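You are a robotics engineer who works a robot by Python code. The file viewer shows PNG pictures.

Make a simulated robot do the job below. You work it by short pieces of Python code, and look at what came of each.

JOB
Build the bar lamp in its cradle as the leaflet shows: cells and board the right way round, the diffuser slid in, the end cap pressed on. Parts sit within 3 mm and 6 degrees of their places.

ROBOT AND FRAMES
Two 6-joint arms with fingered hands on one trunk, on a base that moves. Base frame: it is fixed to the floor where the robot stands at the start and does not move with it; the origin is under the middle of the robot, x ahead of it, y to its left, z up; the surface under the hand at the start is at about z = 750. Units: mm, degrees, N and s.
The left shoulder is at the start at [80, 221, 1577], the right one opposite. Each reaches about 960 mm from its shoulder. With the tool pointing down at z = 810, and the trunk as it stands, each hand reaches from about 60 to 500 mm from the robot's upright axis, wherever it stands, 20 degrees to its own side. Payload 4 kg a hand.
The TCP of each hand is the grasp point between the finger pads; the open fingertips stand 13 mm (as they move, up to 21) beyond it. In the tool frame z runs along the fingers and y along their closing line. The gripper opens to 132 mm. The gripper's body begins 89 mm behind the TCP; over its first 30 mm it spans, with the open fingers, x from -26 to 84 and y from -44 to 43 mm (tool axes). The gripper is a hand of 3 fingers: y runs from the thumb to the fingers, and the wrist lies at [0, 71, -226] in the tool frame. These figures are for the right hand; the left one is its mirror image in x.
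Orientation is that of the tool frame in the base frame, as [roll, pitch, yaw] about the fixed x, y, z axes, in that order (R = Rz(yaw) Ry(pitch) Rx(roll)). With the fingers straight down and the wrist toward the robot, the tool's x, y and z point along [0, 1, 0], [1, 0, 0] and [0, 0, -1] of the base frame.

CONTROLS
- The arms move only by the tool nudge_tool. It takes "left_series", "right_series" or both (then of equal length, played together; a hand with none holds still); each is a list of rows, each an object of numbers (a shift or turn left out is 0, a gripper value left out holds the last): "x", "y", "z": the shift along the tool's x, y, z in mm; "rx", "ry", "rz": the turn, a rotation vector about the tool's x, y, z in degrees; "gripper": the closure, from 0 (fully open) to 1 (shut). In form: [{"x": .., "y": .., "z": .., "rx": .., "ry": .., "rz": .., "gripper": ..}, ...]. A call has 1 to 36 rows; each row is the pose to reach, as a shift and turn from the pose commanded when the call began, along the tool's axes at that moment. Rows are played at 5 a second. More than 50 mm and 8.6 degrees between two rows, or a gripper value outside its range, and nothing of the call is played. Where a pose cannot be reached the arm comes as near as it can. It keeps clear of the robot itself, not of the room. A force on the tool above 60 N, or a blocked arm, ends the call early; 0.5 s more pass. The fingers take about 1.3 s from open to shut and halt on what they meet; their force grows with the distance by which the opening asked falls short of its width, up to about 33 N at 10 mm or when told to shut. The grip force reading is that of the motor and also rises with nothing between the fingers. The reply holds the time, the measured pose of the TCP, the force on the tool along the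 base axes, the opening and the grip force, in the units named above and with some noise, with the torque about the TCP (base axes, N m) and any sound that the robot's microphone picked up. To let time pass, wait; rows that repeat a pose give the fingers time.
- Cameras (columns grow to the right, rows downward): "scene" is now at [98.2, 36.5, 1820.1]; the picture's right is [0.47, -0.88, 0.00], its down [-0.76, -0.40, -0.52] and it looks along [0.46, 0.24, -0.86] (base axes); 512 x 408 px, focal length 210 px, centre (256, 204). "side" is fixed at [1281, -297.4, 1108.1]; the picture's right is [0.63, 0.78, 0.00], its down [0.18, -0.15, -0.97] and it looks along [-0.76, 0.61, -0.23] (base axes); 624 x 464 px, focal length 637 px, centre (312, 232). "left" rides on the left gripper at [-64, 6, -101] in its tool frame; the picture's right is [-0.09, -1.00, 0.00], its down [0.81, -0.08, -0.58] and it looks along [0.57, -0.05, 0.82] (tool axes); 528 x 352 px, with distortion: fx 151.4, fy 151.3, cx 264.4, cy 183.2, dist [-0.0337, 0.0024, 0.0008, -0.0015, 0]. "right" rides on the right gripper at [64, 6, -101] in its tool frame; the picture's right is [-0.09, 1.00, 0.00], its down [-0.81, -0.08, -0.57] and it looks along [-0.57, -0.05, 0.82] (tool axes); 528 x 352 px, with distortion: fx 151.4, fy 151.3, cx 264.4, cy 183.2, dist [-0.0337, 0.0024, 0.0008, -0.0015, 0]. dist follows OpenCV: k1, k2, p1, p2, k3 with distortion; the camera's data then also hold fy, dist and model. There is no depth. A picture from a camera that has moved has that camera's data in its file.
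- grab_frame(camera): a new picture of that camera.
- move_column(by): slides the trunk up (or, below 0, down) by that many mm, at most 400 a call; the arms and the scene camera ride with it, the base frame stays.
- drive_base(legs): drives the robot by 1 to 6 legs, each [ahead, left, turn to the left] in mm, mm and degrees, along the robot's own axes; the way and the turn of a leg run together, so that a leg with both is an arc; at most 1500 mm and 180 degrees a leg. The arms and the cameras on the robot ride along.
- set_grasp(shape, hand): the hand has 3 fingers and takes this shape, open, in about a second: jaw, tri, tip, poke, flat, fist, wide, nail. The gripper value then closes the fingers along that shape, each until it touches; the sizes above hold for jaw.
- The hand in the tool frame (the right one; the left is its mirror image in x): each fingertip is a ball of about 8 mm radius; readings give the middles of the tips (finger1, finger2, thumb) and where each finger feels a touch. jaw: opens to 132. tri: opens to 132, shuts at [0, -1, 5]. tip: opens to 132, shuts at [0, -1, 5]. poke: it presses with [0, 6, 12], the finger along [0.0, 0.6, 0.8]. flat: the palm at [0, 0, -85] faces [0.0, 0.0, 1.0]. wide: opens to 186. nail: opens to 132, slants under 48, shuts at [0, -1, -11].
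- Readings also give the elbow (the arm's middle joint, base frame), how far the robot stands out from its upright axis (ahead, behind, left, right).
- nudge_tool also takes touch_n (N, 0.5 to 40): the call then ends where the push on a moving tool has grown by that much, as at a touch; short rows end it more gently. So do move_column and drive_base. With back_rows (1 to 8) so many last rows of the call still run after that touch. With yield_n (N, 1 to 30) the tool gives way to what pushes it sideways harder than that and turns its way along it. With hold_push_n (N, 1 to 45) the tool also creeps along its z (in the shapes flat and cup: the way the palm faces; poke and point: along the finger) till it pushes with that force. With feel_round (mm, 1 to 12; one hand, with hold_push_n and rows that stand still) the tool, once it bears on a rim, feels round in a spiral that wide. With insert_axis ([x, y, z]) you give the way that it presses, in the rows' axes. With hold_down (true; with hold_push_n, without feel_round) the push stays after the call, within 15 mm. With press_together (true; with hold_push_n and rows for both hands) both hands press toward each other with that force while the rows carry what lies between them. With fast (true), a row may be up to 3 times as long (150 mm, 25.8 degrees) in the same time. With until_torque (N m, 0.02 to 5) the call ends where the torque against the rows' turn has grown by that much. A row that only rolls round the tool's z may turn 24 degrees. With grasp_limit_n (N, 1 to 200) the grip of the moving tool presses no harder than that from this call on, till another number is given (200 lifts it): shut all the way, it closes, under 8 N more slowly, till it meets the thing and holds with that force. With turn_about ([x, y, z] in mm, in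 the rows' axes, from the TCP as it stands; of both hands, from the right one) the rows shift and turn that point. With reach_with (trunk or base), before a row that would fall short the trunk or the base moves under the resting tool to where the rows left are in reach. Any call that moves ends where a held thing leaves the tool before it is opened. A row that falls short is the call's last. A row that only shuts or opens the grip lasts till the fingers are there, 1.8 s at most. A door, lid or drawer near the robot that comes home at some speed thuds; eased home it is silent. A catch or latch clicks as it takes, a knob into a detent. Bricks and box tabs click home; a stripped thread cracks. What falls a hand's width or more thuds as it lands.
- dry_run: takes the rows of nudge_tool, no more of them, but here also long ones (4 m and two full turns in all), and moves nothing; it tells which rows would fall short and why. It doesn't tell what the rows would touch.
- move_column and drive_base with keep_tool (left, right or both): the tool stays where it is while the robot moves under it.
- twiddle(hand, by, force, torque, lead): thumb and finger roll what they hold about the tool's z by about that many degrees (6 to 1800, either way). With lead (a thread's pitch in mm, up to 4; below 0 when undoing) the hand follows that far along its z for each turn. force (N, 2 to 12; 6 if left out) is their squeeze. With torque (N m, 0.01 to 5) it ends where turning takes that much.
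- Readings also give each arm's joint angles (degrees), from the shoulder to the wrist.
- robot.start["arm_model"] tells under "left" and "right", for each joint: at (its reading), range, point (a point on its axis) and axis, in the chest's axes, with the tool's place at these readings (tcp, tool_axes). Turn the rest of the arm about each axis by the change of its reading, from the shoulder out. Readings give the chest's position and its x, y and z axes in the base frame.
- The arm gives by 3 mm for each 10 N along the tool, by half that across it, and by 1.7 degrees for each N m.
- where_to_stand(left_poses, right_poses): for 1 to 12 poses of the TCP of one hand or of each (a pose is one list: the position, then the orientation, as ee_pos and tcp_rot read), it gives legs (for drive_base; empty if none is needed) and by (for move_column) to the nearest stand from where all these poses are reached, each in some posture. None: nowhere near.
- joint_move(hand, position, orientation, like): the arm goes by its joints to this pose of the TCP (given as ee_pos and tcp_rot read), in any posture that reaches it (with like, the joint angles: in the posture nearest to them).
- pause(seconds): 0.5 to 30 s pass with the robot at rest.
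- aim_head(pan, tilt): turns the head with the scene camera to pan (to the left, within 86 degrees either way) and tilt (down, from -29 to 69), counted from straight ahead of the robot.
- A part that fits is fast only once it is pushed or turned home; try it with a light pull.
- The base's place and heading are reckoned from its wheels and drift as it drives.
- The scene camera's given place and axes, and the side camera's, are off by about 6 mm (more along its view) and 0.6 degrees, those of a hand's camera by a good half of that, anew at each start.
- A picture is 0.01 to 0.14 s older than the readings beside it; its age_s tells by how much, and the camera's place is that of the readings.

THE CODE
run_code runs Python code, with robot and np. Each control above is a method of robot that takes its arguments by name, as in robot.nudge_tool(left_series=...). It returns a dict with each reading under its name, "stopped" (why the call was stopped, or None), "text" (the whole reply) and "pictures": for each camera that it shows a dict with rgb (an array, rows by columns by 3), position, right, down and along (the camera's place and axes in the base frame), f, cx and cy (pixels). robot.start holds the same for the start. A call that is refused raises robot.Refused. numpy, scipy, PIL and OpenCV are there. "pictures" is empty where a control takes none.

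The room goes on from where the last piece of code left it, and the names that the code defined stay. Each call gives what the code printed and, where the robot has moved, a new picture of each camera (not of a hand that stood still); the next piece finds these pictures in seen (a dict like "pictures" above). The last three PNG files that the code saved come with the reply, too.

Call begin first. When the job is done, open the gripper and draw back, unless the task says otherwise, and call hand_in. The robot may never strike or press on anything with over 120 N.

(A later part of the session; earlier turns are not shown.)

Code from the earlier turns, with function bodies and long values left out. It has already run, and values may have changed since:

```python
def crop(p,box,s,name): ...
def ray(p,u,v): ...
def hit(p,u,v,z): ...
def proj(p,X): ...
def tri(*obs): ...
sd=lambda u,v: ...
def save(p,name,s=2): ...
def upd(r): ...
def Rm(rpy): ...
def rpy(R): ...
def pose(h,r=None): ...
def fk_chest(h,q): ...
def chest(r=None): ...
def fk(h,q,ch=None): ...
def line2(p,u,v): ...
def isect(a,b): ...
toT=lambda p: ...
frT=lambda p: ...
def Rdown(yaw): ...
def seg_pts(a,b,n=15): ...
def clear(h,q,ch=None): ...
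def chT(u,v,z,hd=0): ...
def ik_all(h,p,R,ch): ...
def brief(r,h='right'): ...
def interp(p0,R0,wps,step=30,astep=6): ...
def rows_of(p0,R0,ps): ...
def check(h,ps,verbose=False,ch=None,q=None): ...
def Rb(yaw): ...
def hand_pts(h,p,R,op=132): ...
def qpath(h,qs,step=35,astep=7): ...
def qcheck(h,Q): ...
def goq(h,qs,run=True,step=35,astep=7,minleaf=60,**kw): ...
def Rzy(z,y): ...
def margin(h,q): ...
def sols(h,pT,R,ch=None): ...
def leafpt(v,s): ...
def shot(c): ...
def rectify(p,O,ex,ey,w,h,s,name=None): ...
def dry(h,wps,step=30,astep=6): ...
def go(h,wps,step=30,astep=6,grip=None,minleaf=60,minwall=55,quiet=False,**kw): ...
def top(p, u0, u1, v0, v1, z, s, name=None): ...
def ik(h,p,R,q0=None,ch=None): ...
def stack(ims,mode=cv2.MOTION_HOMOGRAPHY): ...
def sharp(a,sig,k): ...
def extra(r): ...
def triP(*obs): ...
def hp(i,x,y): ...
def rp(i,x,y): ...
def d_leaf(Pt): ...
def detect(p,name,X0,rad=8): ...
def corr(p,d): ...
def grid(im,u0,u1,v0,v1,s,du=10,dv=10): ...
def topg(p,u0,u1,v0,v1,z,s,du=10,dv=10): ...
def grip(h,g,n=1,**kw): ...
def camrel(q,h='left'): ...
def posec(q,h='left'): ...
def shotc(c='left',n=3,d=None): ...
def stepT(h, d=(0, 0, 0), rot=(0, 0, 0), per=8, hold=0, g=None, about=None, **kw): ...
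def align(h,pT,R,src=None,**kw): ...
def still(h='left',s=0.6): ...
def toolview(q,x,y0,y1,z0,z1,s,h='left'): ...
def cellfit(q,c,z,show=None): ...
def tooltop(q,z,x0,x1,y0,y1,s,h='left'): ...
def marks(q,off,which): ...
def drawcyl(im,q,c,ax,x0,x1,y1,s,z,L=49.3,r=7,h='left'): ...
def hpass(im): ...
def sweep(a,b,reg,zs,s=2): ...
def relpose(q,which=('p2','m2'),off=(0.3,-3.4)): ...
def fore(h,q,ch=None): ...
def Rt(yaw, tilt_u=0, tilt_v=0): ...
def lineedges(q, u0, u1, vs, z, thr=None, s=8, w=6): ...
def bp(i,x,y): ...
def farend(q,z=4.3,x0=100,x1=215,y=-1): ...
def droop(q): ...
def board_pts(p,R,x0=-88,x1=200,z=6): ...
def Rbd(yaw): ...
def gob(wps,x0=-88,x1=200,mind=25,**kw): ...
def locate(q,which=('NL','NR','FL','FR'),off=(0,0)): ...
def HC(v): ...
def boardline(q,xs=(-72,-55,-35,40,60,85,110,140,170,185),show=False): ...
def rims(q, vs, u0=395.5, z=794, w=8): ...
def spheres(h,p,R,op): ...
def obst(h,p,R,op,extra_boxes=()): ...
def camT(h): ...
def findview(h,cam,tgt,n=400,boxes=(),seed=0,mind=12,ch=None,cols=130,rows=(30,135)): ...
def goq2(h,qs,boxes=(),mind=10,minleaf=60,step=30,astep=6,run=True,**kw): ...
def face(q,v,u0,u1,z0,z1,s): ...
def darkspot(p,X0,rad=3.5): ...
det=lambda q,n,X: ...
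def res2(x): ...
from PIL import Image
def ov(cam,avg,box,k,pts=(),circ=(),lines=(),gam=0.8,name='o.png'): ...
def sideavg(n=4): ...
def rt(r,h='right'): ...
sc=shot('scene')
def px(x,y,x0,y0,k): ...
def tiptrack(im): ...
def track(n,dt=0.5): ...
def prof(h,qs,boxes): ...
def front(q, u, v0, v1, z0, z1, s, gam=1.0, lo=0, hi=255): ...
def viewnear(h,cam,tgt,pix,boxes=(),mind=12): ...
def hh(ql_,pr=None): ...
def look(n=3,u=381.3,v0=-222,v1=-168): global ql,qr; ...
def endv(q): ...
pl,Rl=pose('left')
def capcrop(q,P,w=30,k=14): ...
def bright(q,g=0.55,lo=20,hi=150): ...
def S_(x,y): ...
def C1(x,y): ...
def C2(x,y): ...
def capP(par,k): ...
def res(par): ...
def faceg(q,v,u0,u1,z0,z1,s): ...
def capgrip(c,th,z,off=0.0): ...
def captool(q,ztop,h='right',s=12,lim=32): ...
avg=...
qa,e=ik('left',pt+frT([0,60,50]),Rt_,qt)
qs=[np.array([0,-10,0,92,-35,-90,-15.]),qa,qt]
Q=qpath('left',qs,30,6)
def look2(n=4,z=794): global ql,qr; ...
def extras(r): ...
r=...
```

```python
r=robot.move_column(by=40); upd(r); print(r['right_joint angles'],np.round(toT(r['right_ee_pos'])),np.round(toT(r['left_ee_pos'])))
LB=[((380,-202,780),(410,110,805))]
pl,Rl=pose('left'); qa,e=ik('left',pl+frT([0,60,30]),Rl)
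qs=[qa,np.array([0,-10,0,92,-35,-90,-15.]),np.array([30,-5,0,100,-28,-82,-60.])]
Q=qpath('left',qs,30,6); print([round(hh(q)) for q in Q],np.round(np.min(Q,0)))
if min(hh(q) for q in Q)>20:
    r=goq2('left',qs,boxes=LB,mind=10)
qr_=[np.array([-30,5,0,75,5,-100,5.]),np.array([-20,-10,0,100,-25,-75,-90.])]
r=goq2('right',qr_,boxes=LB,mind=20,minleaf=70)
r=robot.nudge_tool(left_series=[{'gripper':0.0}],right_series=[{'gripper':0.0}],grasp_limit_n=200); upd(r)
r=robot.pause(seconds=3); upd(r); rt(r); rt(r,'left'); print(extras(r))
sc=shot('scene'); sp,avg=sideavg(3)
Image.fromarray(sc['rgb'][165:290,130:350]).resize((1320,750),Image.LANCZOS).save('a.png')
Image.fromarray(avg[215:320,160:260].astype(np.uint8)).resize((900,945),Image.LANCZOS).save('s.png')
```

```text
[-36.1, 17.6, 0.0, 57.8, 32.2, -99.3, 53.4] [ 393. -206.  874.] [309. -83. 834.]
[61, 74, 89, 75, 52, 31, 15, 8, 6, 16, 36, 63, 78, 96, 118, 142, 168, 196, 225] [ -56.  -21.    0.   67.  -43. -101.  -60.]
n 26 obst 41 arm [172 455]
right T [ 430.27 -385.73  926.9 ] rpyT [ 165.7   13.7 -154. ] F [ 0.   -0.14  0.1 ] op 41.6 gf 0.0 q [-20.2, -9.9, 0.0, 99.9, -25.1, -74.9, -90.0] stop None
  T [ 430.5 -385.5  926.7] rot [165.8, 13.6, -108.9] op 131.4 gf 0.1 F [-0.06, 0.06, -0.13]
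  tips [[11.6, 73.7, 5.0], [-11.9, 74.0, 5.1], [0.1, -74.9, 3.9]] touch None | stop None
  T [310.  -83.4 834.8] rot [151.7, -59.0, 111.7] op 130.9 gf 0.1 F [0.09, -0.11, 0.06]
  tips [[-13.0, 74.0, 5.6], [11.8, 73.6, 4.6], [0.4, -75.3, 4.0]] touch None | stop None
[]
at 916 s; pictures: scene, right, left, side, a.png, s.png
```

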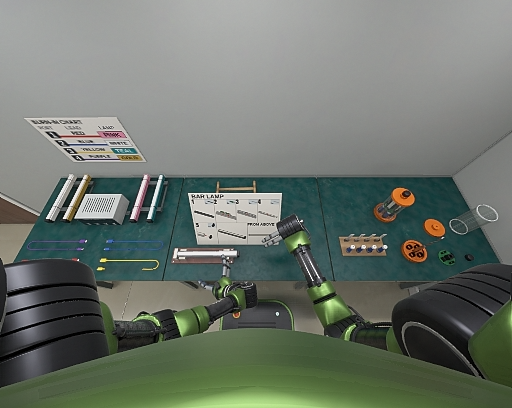

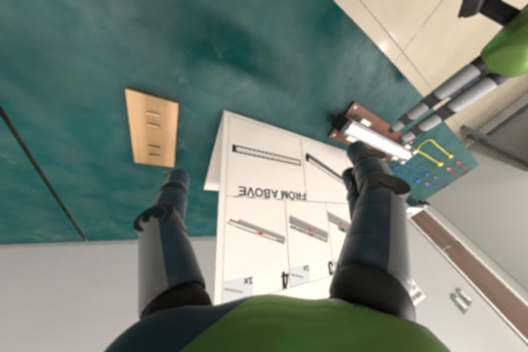

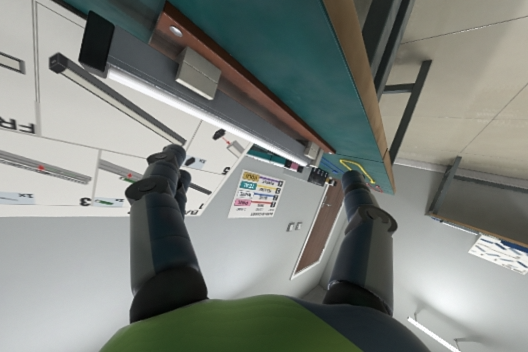

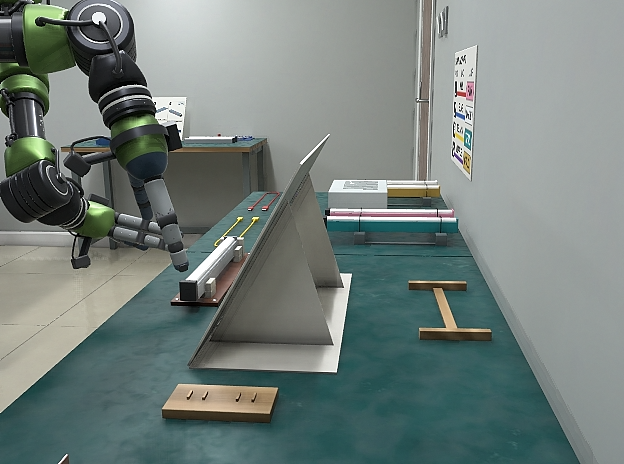

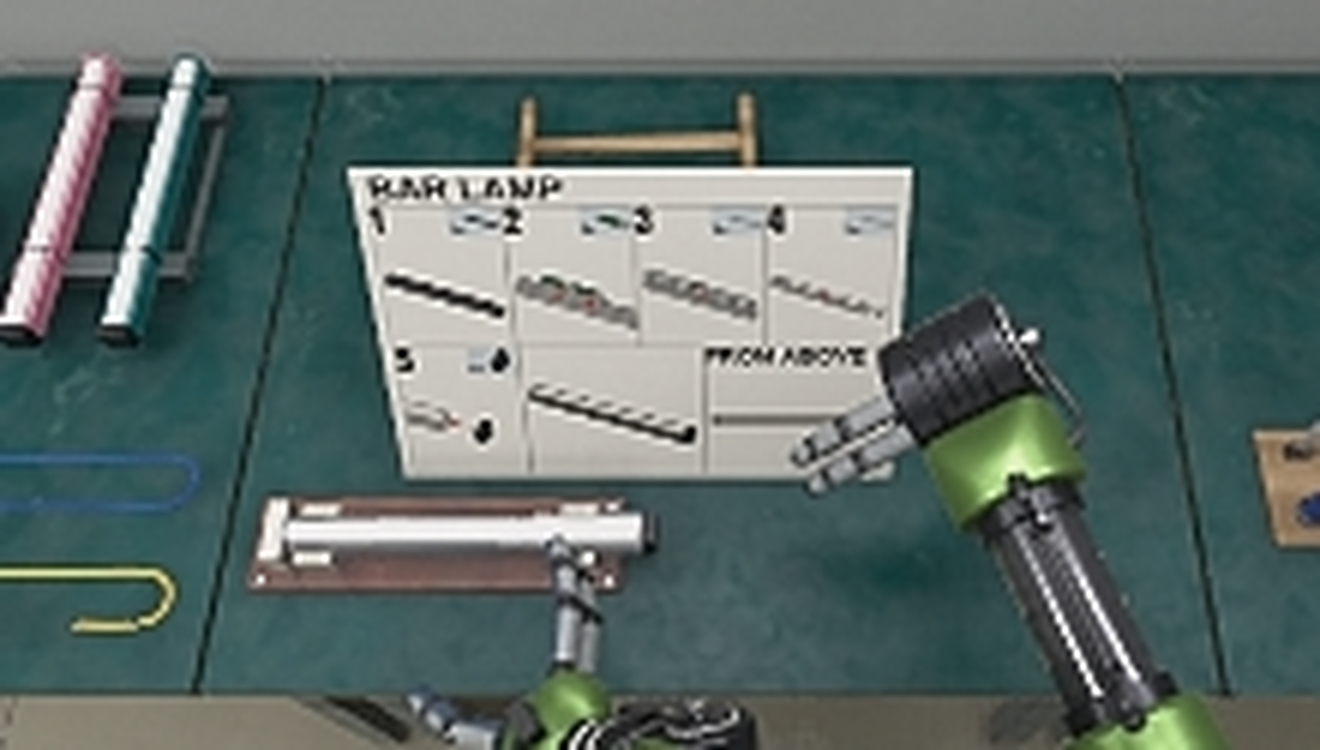

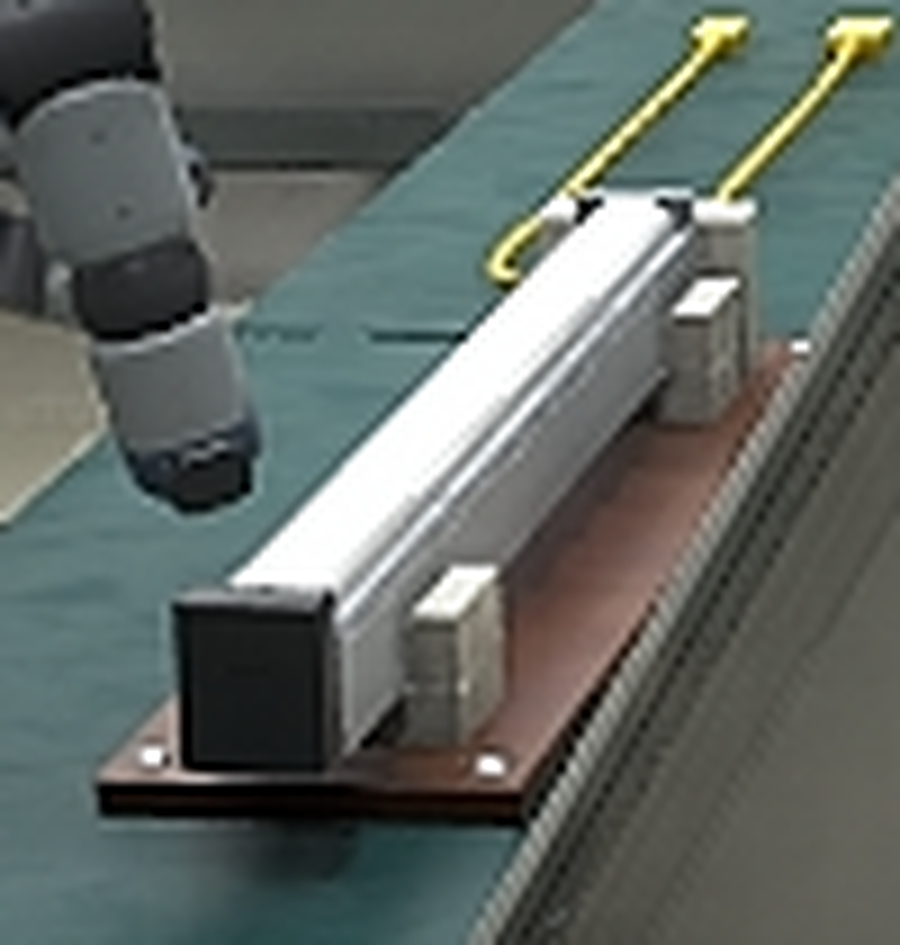

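```python
r=robot.drive_base(legs=[[-220,0,0]]); upd(r); rt(r); rt(r,'left'); print(extras(r))
r=robot.pause(seconds=2); upd(r); print(extras(r))
ql=shot('left'); Image.fromarray(ql['rgb']).resize((1056,704),Image.LANCZOS).save('l.png')
```

```text
T [ 205.1 -383.4  928.2] rot [166.0, 14.1, -108.9] op 131.4 gf 0.0 F [1.3, -0.2, 0.0]
  tips [[11.6, 73.7, 5.0], [-11.9, 74.0, 5.1], [0.1, -74.9, 3.9]] touch None | stop None
  T [ 85.2 -81.2 834.6] rot [150.9, -59.1, 112.4] op 130.9 gf 0.0 F [-0.7, 0.7, -0.3]
  tips [[-13.0, 74.0, 5.6], [11.8, 73.6, 4.6], [0.4, -75.3, 4.0]] touch None | stop None
[]
[]
at 919 s; pictures: scene, right, left, side, l.png
```

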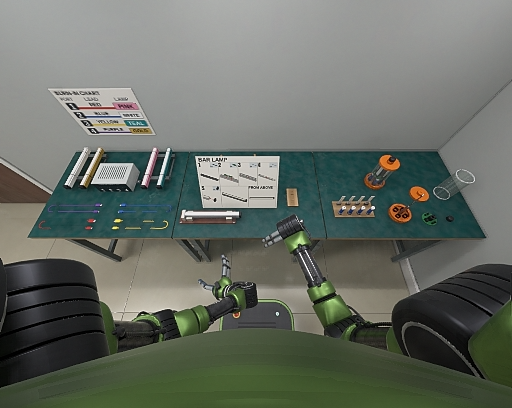

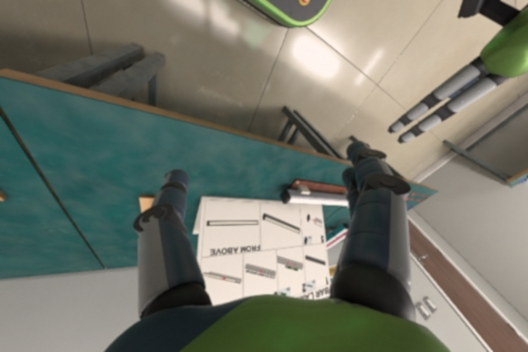

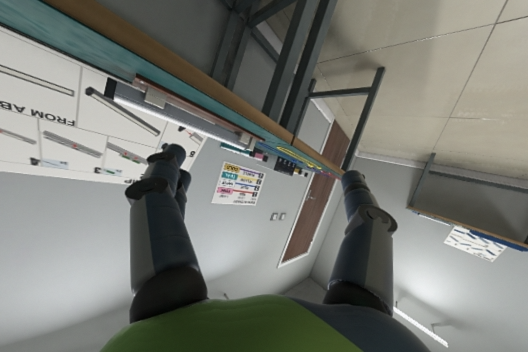

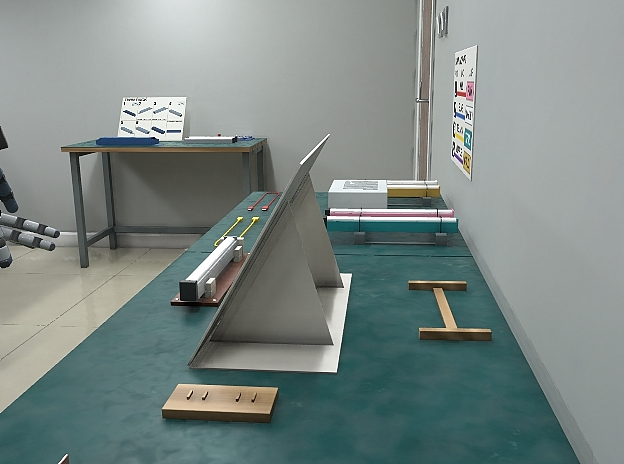

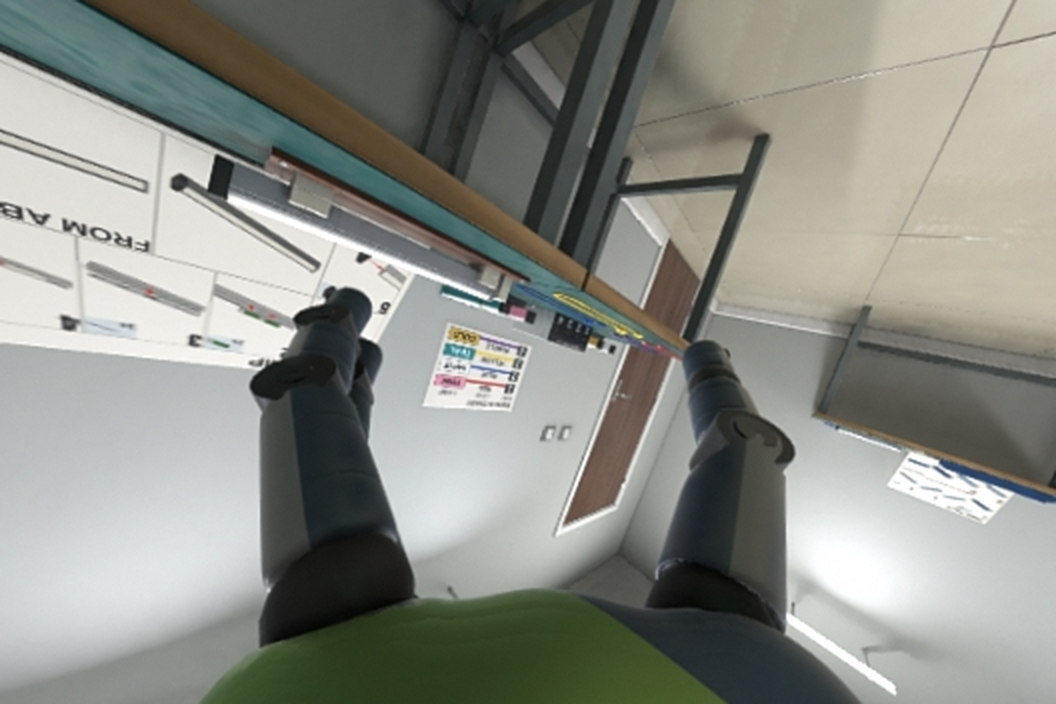

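Request:
hand_in()

```text
Handed in.
```

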